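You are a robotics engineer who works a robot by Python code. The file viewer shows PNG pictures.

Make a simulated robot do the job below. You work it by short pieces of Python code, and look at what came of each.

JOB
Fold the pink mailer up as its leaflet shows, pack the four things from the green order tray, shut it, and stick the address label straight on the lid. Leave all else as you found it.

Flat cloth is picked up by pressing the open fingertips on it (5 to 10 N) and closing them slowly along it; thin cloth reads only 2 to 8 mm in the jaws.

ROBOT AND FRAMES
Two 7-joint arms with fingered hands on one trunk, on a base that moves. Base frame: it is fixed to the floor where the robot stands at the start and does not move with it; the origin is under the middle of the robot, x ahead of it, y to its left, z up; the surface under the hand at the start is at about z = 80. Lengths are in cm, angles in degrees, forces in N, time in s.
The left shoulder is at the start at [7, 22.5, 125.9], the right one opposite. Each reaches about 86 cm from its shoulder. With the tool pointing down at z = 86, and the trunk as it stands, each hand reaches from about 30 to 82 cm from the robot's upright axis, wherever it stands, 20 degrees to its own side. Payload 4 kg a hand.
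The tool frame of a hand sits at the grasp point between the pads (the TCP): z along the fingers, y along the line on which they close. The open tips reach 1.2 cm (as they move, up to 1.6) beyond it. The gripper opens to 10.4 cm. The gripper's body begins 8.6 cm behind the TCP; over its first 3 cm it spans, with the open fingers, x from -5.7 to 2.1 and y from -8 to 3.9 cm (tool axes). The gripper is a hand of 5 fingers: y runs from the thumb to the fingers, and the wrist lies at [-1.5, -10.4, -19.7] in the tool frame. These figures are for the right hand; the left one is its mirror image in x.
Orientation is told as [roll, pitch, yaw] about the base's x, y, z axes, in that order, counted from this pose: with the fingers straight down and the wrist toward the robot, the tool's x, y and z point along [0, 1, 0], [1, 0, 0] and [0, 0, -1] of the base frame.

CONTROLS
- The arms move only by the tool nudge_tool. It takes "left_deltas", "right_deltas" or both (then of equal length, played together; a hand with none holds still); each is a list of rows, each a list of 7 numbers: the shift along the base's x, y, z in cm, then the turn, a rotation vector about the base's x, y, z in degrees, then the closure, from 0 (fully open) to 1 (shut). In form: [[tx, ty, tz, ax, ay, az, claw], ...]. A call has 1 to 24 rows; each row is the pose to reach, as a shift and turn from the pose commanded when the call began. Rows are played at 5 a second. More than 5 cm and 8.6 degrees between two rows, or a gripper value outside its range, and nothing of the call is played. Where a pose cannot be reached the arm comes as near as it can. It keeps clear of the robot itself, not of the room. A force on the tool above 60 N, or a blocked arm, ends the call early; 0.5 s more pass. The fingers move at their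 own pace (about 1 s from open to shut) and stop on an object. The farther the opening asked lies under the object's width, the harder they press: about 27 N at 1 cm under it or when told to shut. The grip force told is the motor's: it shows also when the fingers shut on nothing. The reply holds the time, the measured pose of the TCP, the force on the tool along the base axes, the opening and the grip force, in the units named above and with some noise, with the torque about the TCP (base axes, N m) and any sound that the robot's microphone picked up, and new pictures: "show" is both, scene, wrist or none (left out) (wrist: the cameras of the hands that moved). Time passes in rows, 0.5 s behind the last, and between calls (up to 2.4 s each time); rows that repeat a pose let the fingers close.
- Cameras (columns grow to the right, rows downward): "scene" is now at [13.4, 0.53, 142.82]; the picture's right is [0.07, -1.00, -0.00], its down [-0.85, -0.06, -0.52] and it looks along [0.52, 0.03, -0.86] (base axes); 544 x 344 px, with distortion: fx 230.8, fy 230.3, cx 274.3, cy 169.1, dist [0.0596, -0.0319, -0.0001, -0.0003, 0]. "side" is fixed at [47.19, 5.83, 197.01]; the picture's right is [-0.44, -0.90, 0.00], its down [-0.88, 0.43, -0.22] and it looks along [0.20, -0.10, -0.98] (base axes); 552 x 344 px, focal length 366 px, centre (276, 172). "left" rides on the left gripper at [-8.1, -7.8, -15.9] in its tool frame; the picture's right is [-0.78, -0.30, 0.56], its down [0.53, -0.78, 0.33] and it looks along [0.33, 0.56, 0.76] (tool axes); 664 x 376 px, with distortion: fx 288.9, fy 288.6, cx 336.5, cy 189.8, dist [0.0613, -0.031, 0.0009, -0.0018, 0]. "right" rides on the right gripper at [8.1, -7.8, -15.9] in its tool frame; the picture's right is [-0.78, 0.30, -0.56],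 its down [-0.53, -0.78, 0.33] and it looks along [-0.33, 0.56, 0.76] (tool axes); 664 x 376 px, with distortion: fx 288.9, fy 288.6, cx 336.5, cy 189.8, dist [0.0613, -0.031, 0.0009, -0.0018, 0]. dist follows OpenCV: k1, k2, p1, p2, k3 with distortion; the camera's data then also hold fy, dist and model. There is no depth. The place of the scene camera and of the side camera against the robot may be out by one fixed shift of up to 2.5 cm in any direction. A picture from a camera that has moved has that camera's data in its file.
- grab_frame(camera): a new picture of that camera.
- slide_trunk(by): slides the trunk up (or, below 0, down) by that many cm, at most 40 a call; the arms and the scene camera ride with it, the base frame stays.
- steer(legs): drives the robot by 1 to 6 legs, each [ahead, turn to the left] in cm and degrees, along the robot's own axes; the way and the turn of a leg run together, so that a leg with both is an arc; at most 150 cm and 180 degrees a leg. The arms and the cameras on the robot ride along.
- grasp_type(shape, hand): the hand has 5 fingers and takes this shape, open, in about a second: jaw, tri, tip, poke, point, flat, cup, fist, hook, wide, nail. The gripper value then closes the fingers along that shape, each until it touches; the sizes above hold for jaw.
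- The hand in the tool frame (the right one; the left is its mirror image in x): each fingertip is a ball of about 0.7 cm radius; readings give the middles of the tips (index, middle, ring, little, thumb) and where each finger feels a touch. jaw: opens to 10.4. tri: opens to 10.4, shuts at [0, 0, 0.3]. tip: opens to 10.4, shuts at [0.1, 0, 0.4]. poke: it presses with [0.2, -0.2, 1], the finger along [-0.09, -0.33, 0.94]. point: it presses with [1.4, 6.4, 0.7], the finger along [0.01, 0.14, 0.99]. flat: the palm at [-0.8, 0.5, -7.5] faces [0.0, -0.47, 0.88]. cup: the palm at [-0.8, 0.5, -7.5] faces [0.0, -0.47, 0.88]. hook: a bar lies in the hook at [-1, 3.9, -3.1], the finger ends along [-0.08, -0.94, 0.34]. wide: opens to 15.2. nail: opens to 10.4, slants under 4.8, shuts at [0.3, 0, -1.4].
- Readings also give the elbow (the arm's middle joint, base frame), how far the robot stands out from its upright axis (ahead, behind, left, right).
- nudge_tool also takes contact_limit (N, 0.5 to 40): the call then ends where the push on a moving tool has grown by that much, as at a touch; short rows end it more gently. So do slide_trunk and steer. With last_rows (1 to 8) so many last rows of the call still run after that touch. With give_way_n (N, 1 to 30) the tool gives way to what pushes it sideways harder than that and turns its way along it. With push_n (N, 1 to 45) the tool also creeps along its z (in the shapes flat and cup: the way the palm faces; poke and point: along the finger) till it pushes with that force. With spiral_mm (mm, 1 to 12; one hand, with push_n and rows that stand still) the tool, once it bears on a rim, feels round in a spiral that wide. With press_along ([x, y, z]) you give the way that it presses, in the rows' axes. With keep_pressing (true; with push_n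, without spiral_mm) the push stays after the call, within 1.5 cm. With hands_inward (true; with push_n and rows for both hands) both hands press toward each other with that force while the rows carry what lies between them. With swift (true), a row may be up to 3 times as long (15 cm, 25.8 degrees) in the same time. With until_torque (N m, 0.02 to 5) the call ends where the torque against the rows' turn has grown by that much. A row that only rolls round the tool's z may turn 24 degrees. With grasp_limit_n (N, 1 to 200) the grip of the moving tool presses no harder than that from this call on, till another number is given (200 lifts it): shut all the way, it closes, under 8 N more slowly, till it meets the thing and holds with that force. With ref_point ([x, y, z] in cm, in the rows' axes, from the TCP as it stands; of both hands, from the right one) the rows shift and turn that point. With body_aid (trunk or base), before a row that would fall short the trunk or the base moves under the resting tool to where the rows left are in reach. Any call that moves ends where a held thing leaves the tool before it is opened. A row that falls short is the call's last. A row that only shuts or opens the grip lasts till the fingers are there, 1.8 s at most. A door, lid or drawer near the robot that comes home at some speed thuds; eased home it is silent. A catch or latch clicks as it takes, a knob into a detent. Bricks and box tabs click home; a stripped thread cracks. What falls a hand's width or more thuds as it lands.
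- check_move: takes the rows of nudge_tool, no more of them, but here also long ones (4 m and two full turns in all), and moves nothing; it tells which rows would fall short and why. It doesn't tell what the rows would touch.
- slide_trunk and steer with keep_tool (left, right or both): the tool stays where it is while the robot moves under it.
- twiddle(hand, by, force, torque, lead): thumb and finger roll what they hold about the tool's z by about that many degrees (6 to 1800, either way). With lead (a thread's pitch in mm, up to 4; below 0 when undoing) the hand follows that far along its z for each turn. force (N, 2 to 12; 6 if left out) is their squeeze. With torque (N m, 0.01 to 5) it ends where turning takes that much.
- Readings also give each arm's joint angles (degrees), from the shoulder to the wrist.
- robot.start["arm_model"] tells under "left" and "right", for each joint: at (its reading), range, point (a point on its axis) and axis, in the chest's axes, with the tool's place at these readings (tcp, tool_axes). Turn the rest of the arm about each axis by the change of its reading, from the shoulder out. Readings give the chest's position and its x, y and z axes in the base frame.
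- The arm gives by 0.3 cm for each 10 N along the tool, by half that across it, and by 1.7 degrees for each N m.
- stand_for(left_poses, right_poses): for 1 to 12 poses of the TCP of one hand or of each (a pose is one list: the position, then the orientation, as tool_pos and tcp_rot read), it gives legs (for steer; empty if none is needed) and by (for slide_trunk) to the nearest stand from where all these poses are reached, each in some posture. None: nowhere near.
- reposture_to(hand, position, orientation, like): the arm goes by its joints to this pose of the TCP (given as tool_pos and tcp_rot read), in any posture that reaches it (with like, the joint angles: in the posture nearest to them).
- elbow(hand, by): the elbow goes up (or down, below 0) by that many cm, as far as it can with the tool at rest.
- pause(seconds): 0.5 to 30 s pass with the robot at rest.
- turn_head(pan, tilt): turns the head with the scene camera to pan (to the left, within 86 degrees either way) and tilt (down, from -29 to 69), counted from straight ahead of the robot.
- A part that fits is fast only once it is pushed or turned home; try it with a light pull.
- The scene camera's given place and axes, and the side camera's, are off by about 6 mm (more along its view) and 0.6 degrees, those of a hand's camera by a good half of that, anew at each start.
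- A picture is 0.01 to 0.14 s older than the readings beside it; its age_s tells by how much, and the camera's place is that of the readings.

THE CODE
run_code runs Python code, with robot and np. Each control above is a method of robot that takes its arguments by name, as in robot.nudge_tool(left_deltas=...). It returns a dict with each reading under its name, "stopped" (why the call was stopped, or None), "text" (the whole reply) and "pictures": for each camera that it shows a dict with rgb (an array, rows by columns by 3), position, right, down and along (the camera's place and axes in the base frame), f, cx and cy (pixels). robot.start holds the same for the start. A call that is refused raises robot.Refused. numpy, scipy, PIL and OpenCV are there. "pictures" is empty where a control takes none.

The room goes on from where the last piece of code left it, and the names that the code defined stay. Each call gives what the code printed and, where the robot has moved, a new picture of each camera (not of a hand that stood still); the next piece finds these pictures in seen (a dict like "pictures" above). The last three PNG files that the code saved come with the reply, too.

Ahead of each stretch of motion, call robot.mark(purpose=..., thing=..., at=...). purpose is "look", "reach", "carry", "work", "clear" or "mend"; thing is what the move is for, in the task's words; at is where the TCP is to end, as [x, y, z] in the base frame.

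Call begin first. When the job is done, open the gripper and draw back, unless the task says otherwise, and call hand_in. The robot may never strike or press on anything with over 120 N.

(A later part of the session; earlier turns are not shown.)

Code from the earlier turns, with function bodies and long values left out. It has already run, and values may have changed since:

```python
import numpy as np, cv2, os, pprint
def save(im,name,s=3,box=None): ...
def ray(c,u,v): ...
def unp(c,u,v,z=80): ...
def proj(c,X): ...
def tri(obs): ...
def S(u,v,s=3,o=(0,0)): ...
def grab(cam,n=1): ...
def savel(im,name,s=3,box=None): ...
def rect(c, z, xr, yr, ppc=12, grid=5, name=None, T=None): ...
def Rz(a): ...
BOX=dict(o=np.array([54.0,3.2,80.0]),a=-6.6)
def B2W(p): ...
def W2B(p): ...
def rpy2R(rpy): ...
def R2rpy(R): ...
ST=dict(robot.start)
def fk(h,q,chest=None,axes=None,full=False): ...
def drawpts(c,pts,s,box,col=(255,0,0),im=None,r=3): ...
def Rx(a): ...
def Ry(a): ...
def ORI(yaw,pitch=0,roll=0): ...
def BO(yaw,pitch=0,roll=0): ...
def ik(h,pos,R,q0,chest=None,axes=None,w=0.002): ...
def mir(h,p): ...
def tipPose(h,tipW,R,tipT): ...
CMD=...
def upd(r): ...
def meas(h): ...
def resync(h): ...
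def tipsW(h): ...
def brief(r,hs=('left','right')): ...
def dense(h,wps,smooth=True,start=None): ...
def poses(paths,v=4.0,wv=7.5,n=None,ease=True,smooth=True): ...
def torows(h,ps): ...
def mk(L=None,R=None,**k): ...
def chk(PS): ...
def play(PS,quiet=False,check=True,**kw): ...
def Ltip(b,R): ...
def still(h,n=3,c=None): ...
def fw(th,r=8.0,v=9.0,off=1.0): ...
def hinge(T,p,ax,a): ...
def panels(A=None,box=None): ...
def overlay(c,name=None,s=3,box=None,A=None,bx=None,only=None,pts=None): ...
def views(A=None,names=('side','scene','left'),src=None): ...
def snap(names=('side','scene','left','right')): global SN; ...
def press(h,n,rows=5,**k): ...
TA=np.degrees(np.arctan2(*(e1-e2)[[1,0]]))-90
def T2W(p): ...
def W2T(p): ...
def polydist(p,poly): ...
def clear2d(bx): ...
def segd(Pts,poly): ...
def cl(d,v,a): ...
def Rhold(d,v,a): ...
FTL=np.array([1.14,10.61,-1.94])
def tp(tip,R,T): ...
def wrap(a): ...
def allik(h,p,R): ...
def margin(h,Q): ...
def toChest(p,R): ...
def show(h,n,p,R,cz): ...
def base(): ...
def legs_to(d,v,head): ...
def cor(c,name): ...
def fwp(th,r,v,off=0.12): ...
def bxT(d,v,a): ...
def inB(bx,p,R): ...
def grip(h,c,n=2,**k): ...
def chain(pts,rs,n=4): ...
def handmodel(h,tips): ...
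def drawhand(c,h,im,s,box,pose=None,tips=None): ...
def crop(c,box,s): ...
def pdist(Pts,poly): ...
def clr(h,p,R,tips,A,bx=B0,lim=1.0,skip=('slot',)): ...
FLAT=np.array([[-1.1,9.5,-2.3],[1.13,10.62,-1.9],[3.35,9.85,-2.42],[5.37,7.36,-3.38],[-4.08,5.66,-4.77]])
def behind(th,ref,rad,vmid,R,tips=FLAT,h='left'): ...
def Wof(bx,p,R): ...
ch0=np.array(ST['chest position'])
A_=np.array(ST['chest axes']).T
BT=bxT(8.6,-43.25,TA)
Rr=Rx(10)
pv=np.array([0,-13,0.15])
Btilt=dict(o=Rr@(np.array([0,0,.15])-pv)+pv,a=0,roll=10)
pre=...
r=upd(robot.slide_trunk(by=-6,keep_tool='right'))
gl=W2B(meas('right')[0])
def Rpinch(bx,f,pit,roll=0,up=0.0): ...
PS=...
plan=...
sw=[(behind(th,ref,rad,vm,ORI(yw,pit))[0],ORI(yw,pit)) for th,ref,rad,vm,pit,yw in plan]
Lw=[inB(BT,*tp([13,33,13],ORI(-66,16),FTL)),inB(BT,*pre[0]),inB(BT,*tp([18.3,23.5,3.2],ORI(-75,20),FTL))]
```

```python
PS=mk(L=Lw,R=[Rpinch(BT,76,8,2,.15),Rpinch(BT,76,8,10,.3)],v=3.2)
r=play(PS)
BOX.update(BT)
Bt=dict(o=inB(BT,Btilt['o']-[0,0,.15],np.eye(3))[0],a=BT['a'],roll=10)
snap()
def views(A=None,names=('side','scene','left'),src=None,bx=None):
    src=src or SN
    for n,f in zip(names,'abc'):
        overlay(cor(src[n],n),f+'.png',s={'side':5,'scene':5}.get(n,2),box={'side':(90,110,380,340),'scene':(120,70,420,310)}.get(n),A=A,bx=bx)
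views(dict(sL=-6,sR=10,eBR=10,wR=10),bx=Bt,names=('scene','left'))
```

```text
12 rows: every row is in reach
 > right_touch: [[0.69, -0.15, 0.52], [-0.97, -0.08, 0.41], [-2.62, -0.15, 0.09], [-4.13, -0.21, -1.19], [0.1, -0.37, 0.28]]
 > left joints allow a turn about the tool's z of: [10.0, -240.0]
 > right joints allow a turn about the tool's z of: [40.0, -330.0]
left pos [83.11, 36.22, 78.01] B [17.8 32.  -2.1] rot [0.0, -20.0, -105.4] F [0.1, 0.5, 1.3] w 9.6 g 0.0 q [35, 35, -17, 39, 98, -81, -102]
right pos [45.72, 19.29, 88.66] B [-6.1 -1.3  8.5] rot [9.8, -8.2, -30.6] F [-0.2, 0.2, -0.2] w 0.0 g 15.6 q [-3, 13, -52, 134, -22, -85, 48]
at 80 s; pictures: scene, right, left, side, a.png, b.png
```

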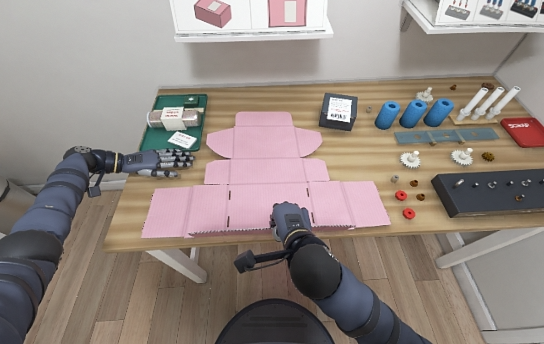

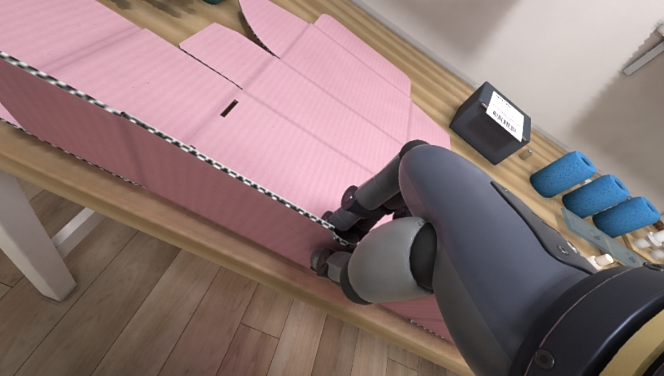

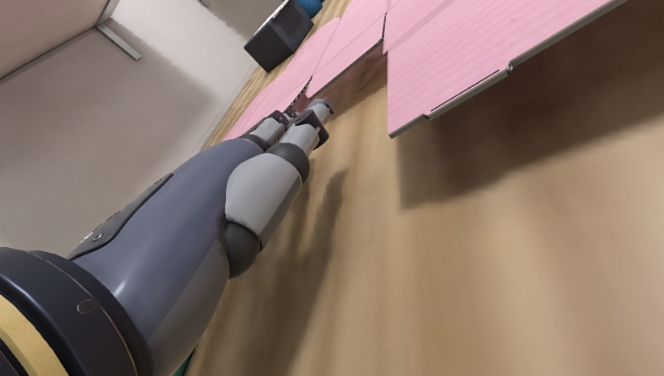

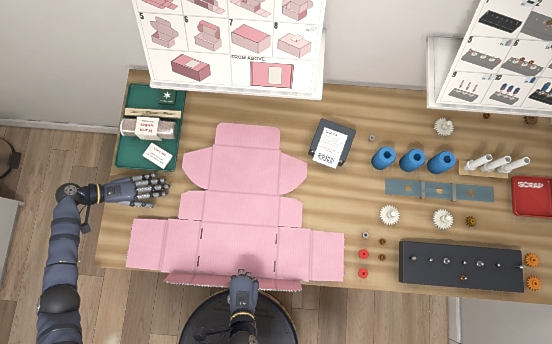

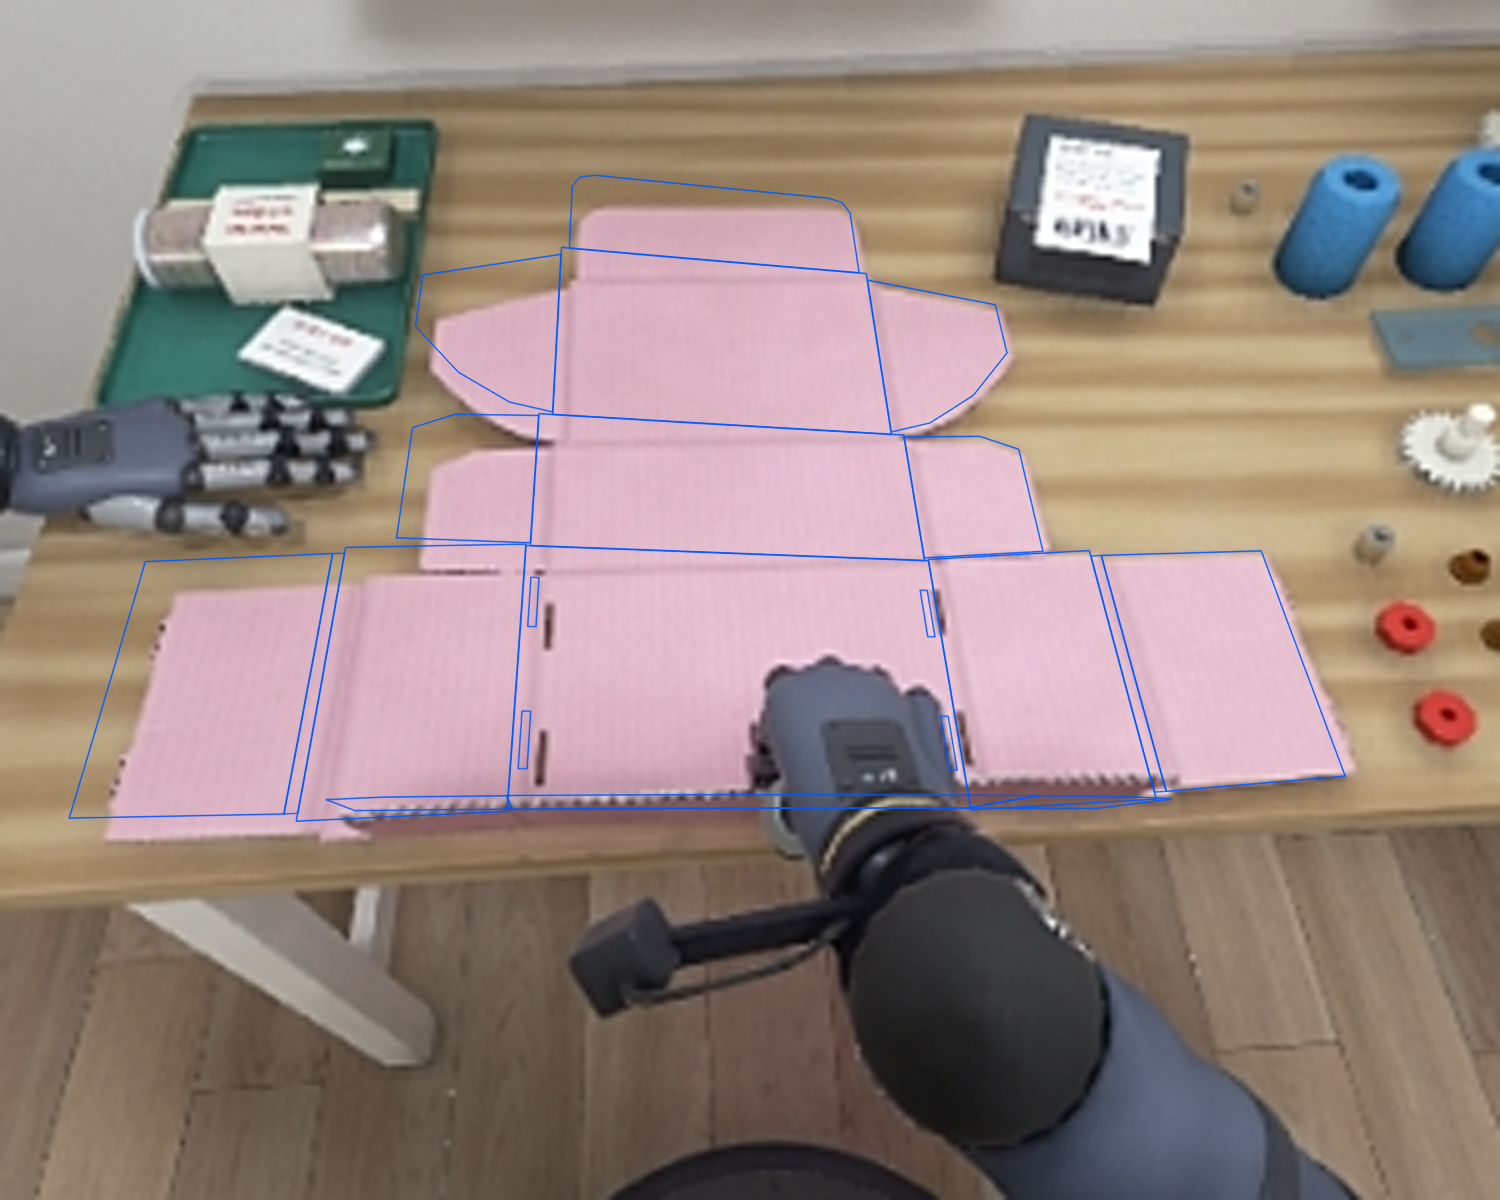

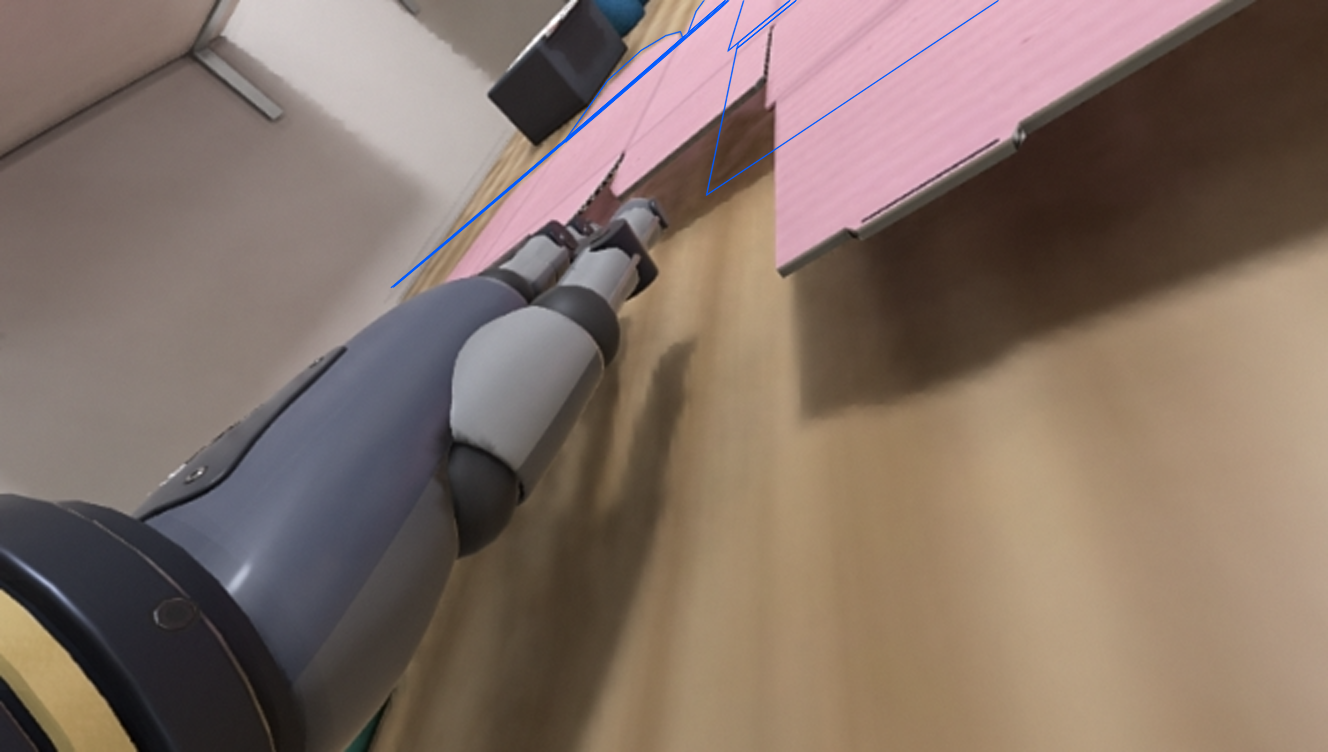

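```python
sc=cor(SN['scene'],'scene');sd=cor(SN['side'],'side');o=(120,70)
for n,a,b in[('ear top',(616,193),(430,468)),('ear front',(765,78),(421,570)),('flap back',(780,270),(177,596)),('wing root',(622,155),(553,441))]:
    X,e=tri([(SN['left'],*S(*a,2)),(sc,*S(*b,5,o))]);print(n,W2B(X)+[0,0,.15],e)
print(W2B(tipsW('left'))+[0,0,.15]);print(ST['right_moment'])
save(SN['left']['rgb'],'a.png',6,(200,20,420,170))
overlay(SN['right'],'b.png',2,A=dict(sL=-3,front=76),bx=dict(o=B2W([-.2,-.7,1.3]),a=BOX['a'],roll=5));
```

```text
ear top [15.84 18.71  2.64] [array([ 3.8, -0.1]), array([-0.3, -1. ])]
ear front [ 8.05 18.32  2.73] [array([ 2.8, -0.2]), array([-0. , -0.7])]
flap back [ 7.03 31.82  3.26] [array([ 7.6, -0.3]), array([-0. , -1.1])]
wing root [18.06 11.2   1.86] [array([ 2.5, -0.1]), array([-0.2, -0.8])]
[[15.48 23.92  3.59]
 [17.99 23.43  3.4 ]
 [19.89 24.88  3.62]
 [21.17 27.98  3.74]
 [11.5  27.55  4.43]]
[-0.09, 0.02, 0.06]
at 80 s; pictures: a.png, b.png
```

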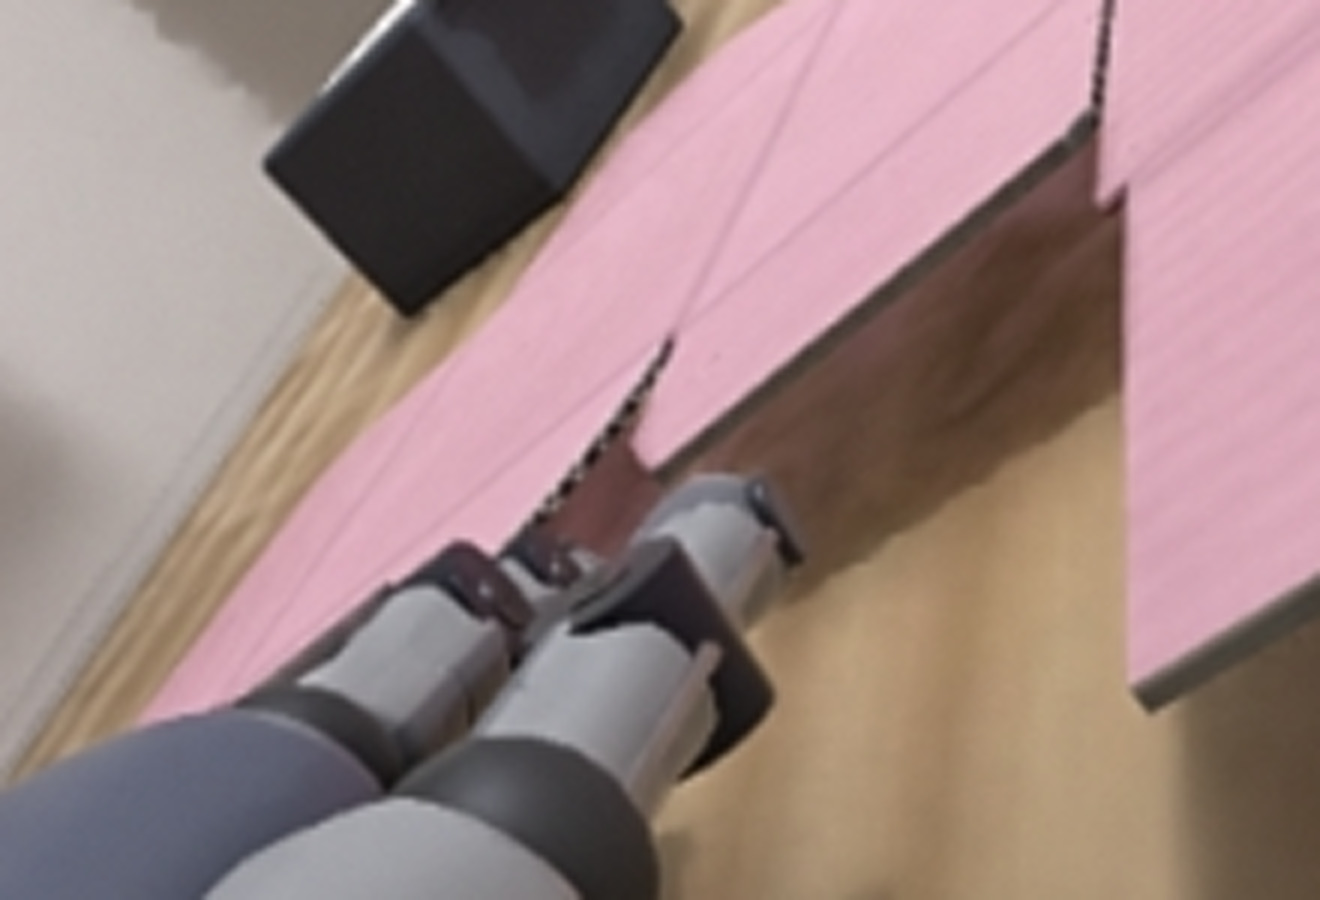

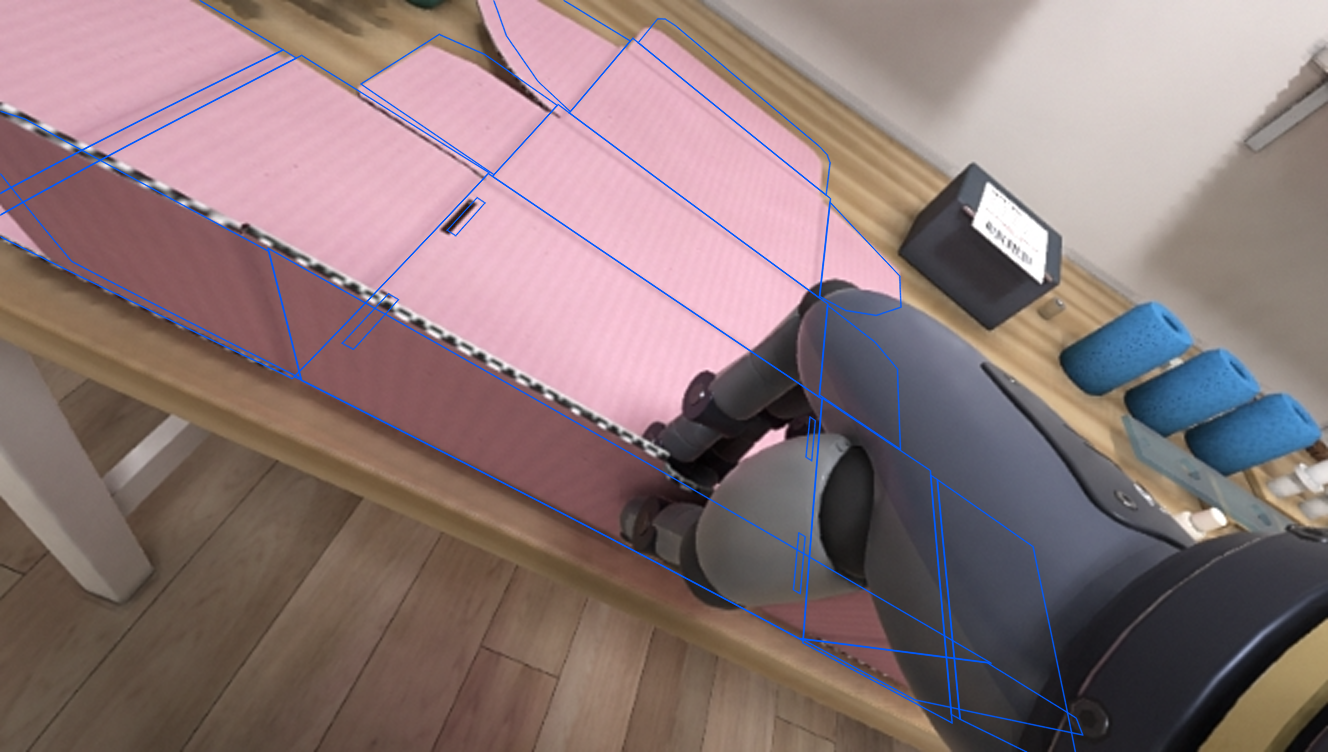

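```python
grip('right',1,1,grasp_limit_n=28)
pR,RR_,_=CMD['right'];Rr=Rz(BOX['a'])@Rx(6)@Rz(-BOX['a'])
PS=mk(L=[inB(BT,*tp([19.0,21.3,1.35],ORI(-76,17),FTL))],R=[(pR+[0,0,1.3],Rr@RR_)],v=1.0,wv=2)
r=play(PS);print(ST['right_moment'])
snap()
overlay(SN['left'],'a.png',4,(100,0,500,230),A=dict(sL=-4,front=76),bx=dict(o=B2W([0,-.7,1.6]),a=BOX['a'],roll=7));
overlay(SN['right'],'b.png',2,A=dict(sL=-4,front=76),bx=dict(o=B2W([0,-.7,1.6]),a=BOX['a'],roll=7));
```

```text
> left_mean force: [0.01, -0.3, -0.15]
 > right_mean force: [-0.07, 0.18, -0.94]
 > right_touch: [[0.51, -0.17, 0.46], [-1.13, -0.09, 0.33], [-2.82, -0.08, 0.09], [-4.19, -0.18, -1.2], [0.15, -0.41, 0.31]]
 > right joints allow a turn about the tool's z of: [40.0, -330.0]
right pos [45.73, 19.31, 88.66] B [-9.2 -1.3  8.5] rot [9.8, -8.2, -30.5] F [0.4, -0.6, -1.4] w 0.0 g 27.0 q [-3, 13, -52, 134, -22, -85, 48]
5 rows: every row is in reach
 > right_touch: [[0.55, -0.13, 0.44], [-0.98, -0.12, 0.32], [-2.64, -0.17, 0.07], [-4.06, -0.31, -1.26], [0.11, -0.44, 0.32]]
 > left joints allow a turn about the tool's z of: [10.0, -230.0]
 > right joints allow a turn about the tool's z of: [40.0, -350.0]
left pos [82.97, 34.19, 76.57] B [15.4 30.3 -3.6] rot [0.1, -17.4, -106.4] F [-0.5, -0.4, 0.4] w 9.6 g 0.0 q [37, 32, -20, 37, 95, -79, -102]
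right pos [45.61, 19.47, 90.06] B [-9.4 -1.3  9.9] rot [16.2, -7.8, -31.5] F [0.1, -0.2, -1.7] w 0.0 g 26.9 q [-4, 14, -49, 137, -17, -82, 50]
[-0.2, 0.06, 0.01]
at 82 s; pictures: scene, right, left, side, a.png, b.png
```

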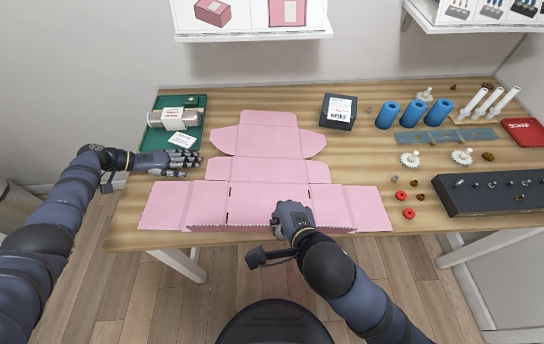

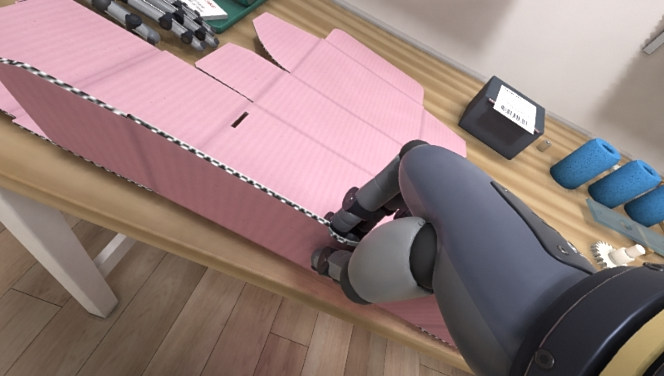

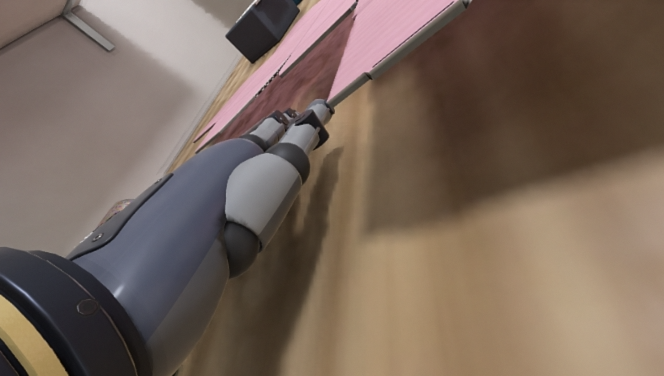

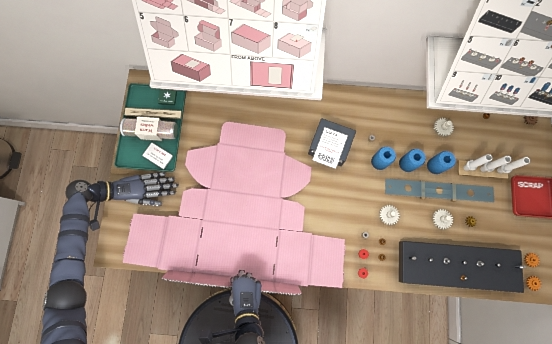

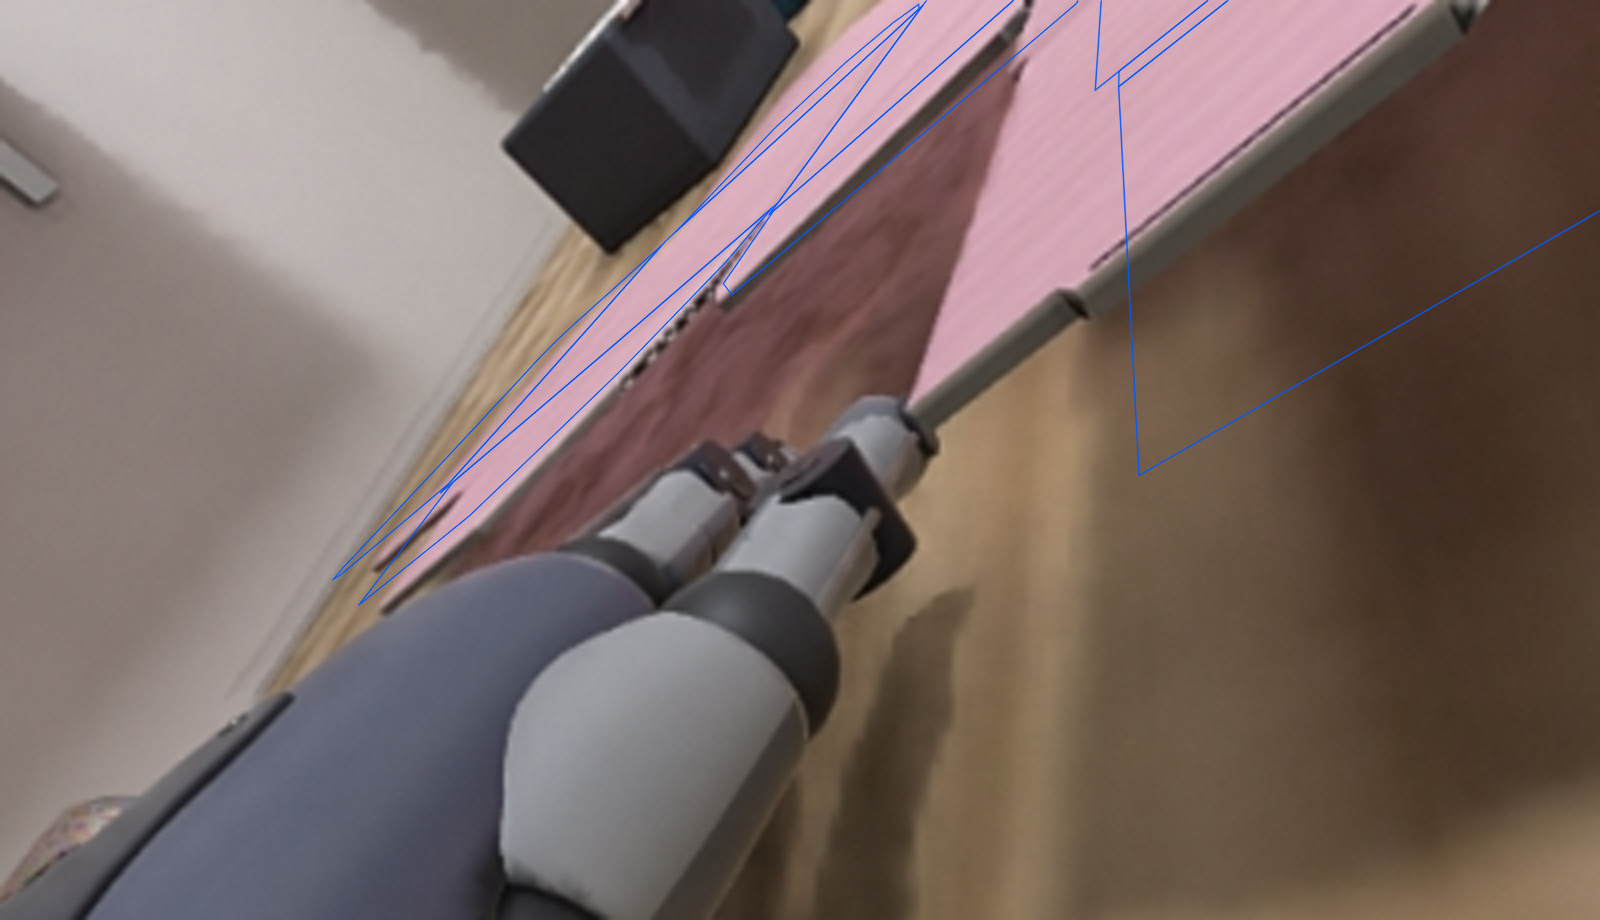

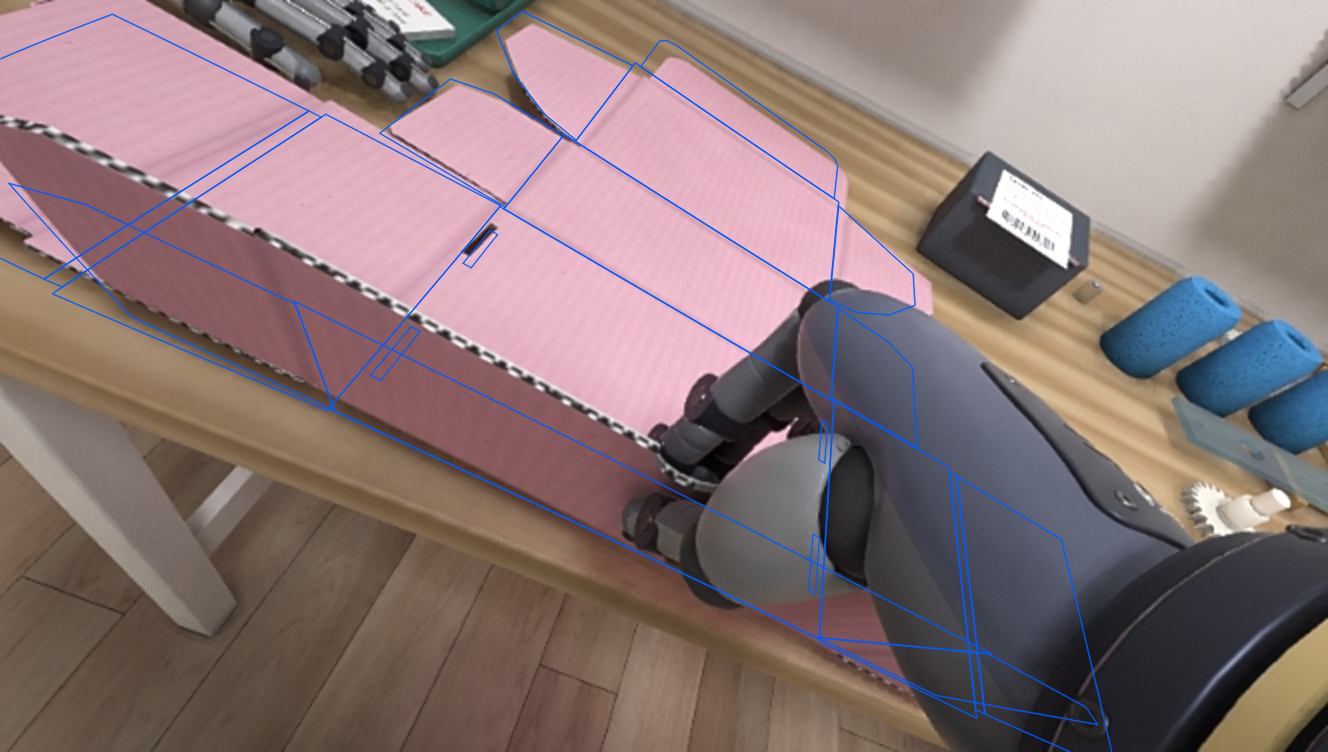

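```python
w=[inB(BT,*tp([20,14,1.4],ORI(-76,18),FTL)),inB(BT,*tp([20.8,8.5,1.6],ORI(-76,21),FTL)),inB(BT,*tp([21.2,5.8,2.4],ORI(-77,25),FTL))]
robot.mark(purpose="work",thing="get under the pink mailer's back wall",at=list(w[-1][0].round(1)))
r=play(mk(L=w,v=2.2));print(ST['right_wrist_force'],ST['right_moment'])
snap()
views(dict(sL=-4,front=76),bx=dict(o=B2W([0,-.9,1.8]),a=BOX['a']-2,roll=8),names=('scene','right'))
```

```text
9 rows: every row is in reach
 > left_touch: [[-1.21, 7.12, -6.2], -, -, -, -]
 > right_touch: [[0.72, 0.0, 0.56], [-0.93, -0.16, 0.3], [-2.63, -0.44, -0.07], -, [0.11, -0.32, 0.29]]
 > left joints allow a turn about the tool's z of: [20.0, -220.0]
left pos [76.78, 18.82, 76.47] B [17.8 14.  -3.7] rot [0.1, -25.1, -107.4] F [0.0, 0.2, 0.0] w 9.6 g 0.1 q [37, 19, -21, 40, 95, -70, -98]
[-0.2, -0.5, -0.3] [-0.06, -0.02, -0.08]
at 84 s; pictures: scene, left, side, a.png, b.png
```

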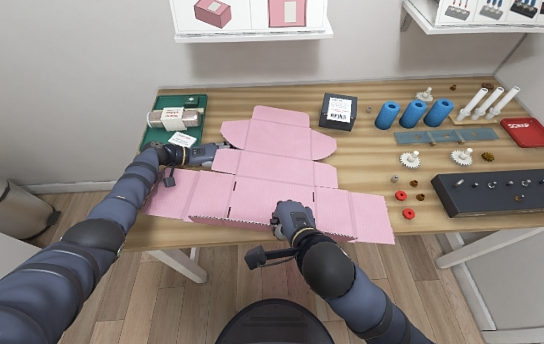

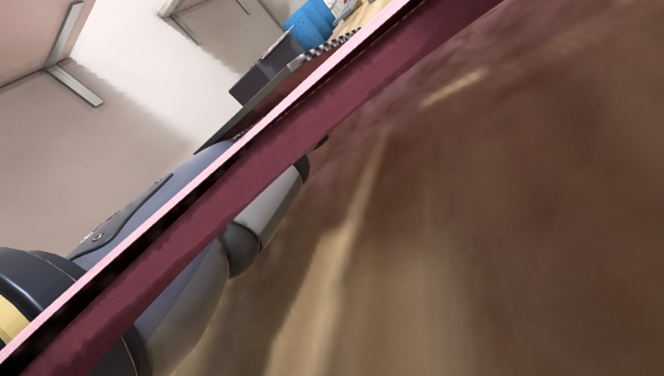

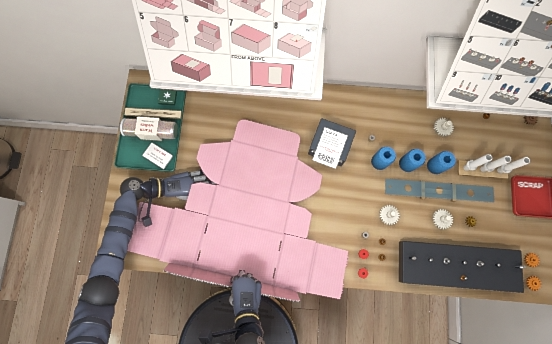

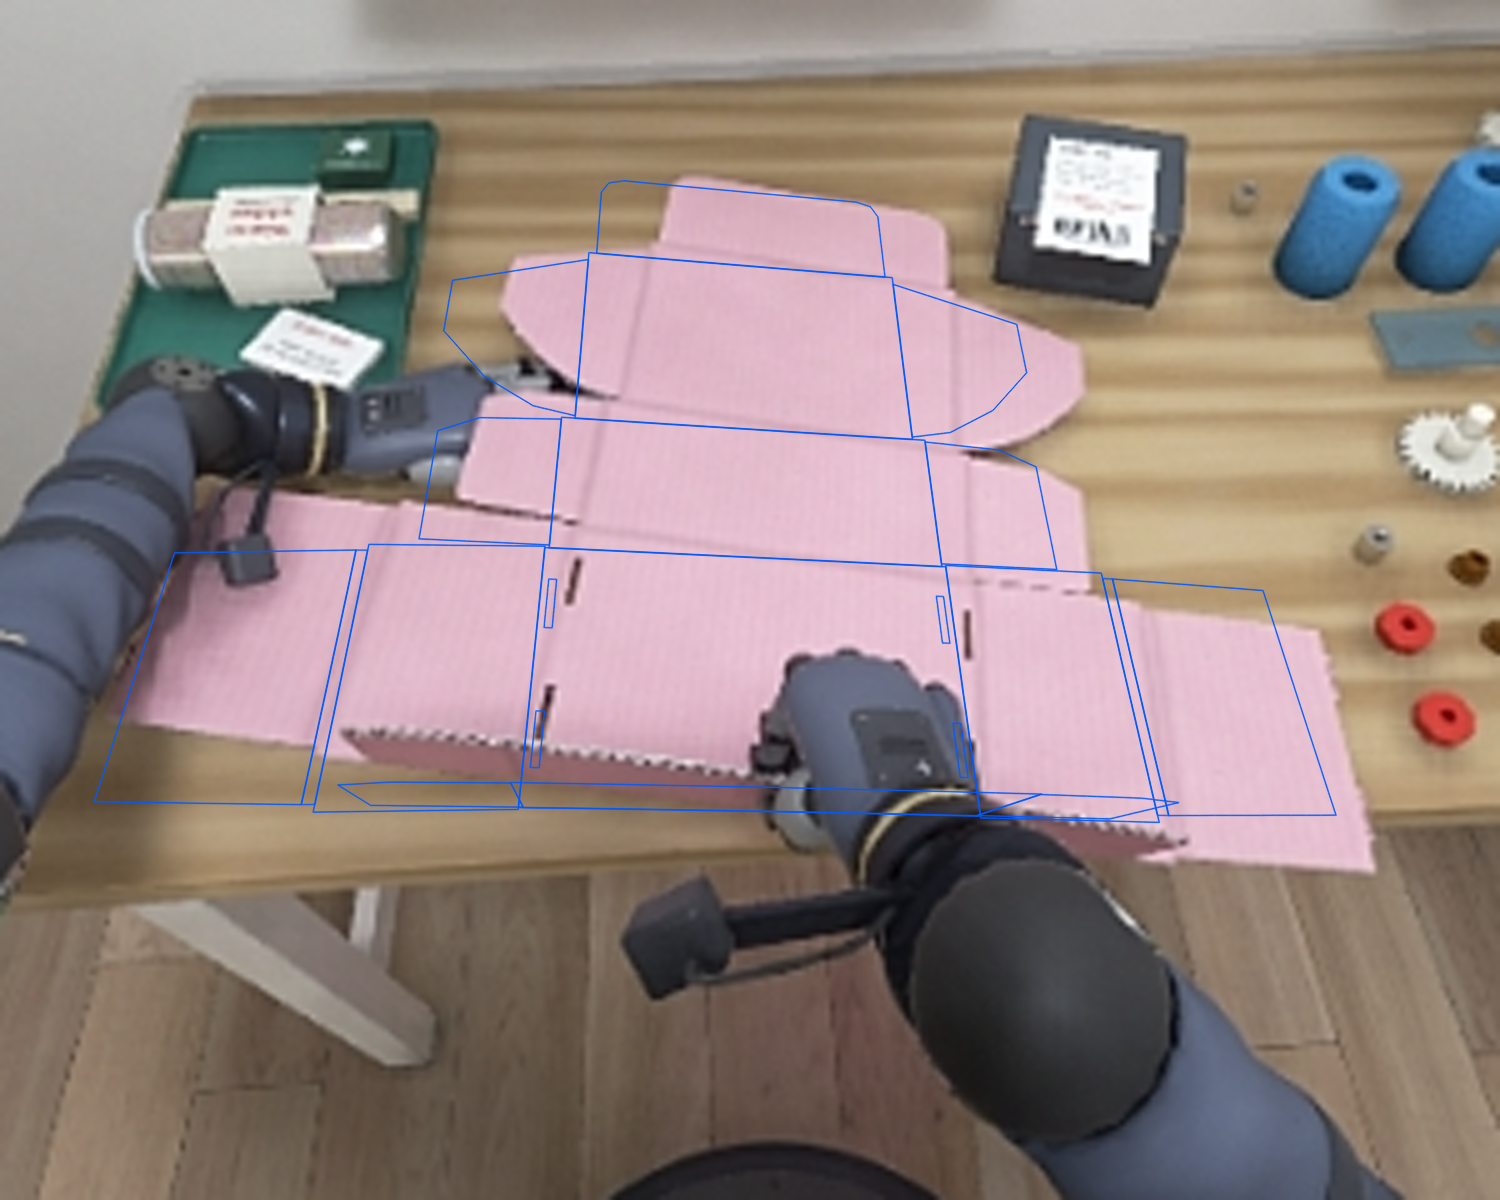

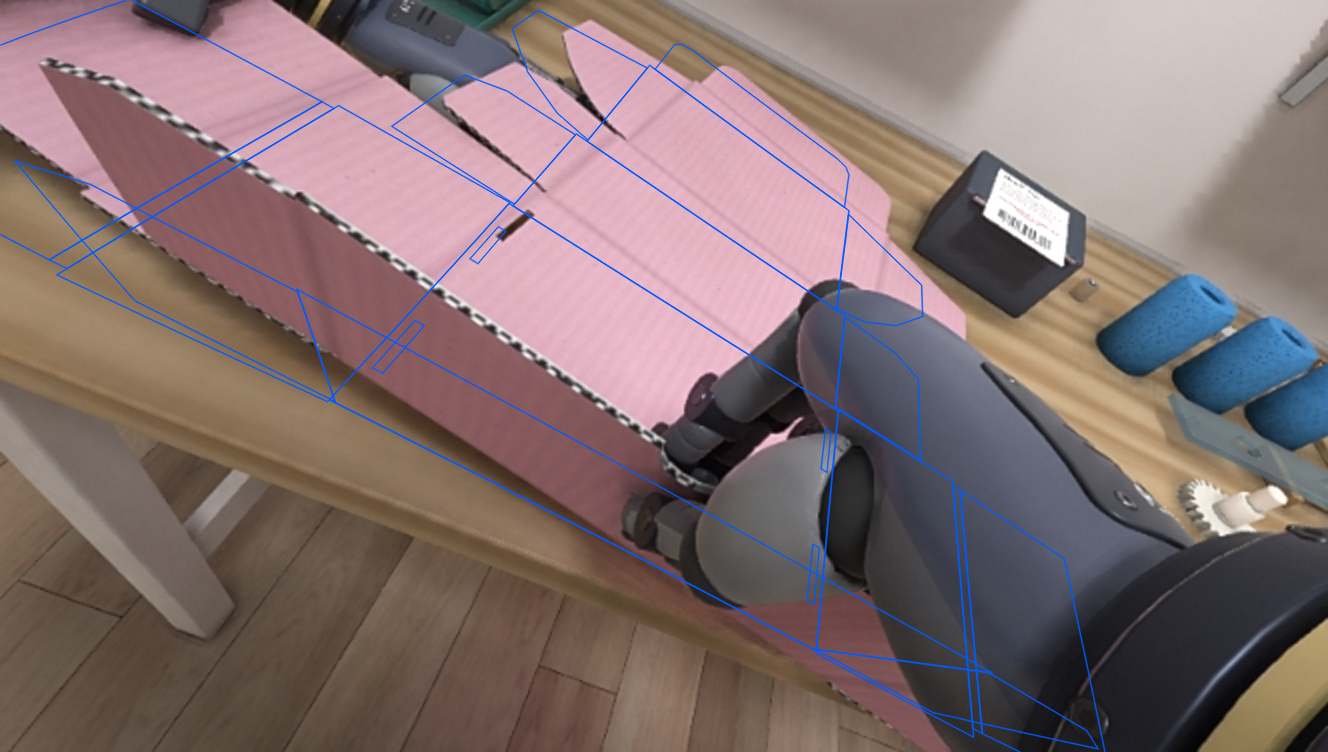

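```python
def pinchpose(f,pit,roll,yaw,up,bx=None,dv=0):
    bx=bx or BT
    return inB(bx,fwp(f,6.3,-0.2+dv,-.25)+[0,0,up+.1],Rz(yaw)@Rx(roll)@ORI(0,pit))+(1,)
print(W2B(pinchpose(76,8,0,0,0)[0]),W2B(meas('right')[0]))
robot.mark(purpose="work",thing="set the pink mailer down over the left fingers",at=list(pinchpose(78,8,6,4,.3)[0].round(1)))
r=play(mk(R=[pinchpose(77,8,13,5,2.4,dv=-.6),pinchpose(78,8,6,5,.45)],v=1.0,wv=2.2));print(ST['right_moment'])
snap()
views(dict(front=78,back=12),bx=dict(o=B2W([0,0,.3]),a=BOX['a'],roll=1),names=('scene','right','side'))
```

```text
[-9.18 -0.2   6.37] [-9.24 -1.28  9.85]
7 rows: every row is in reach
 > right_touch: [[0.63, 0.11, 0.5], [-0.86, -0.38, 0.29], -, -, [0.06, -0.41, 0.33]]
 > right joints allow a turn about the tool's z of: [40.0, -310.0]
right pos [46.49, 20.2, 86.84] B [-9.  -0.2  6.7] rot [6.2, -8.0, -26.2] F [-0.7, -0.7, 0.7] w 0.0 g 27.1 q [-1, 12, -55, 130, -23, -84, 46]
[-0.02, -0.1, -0.17]
at 86 s; pictures: scene, right, left, side, a.png, b.png, c.png
```

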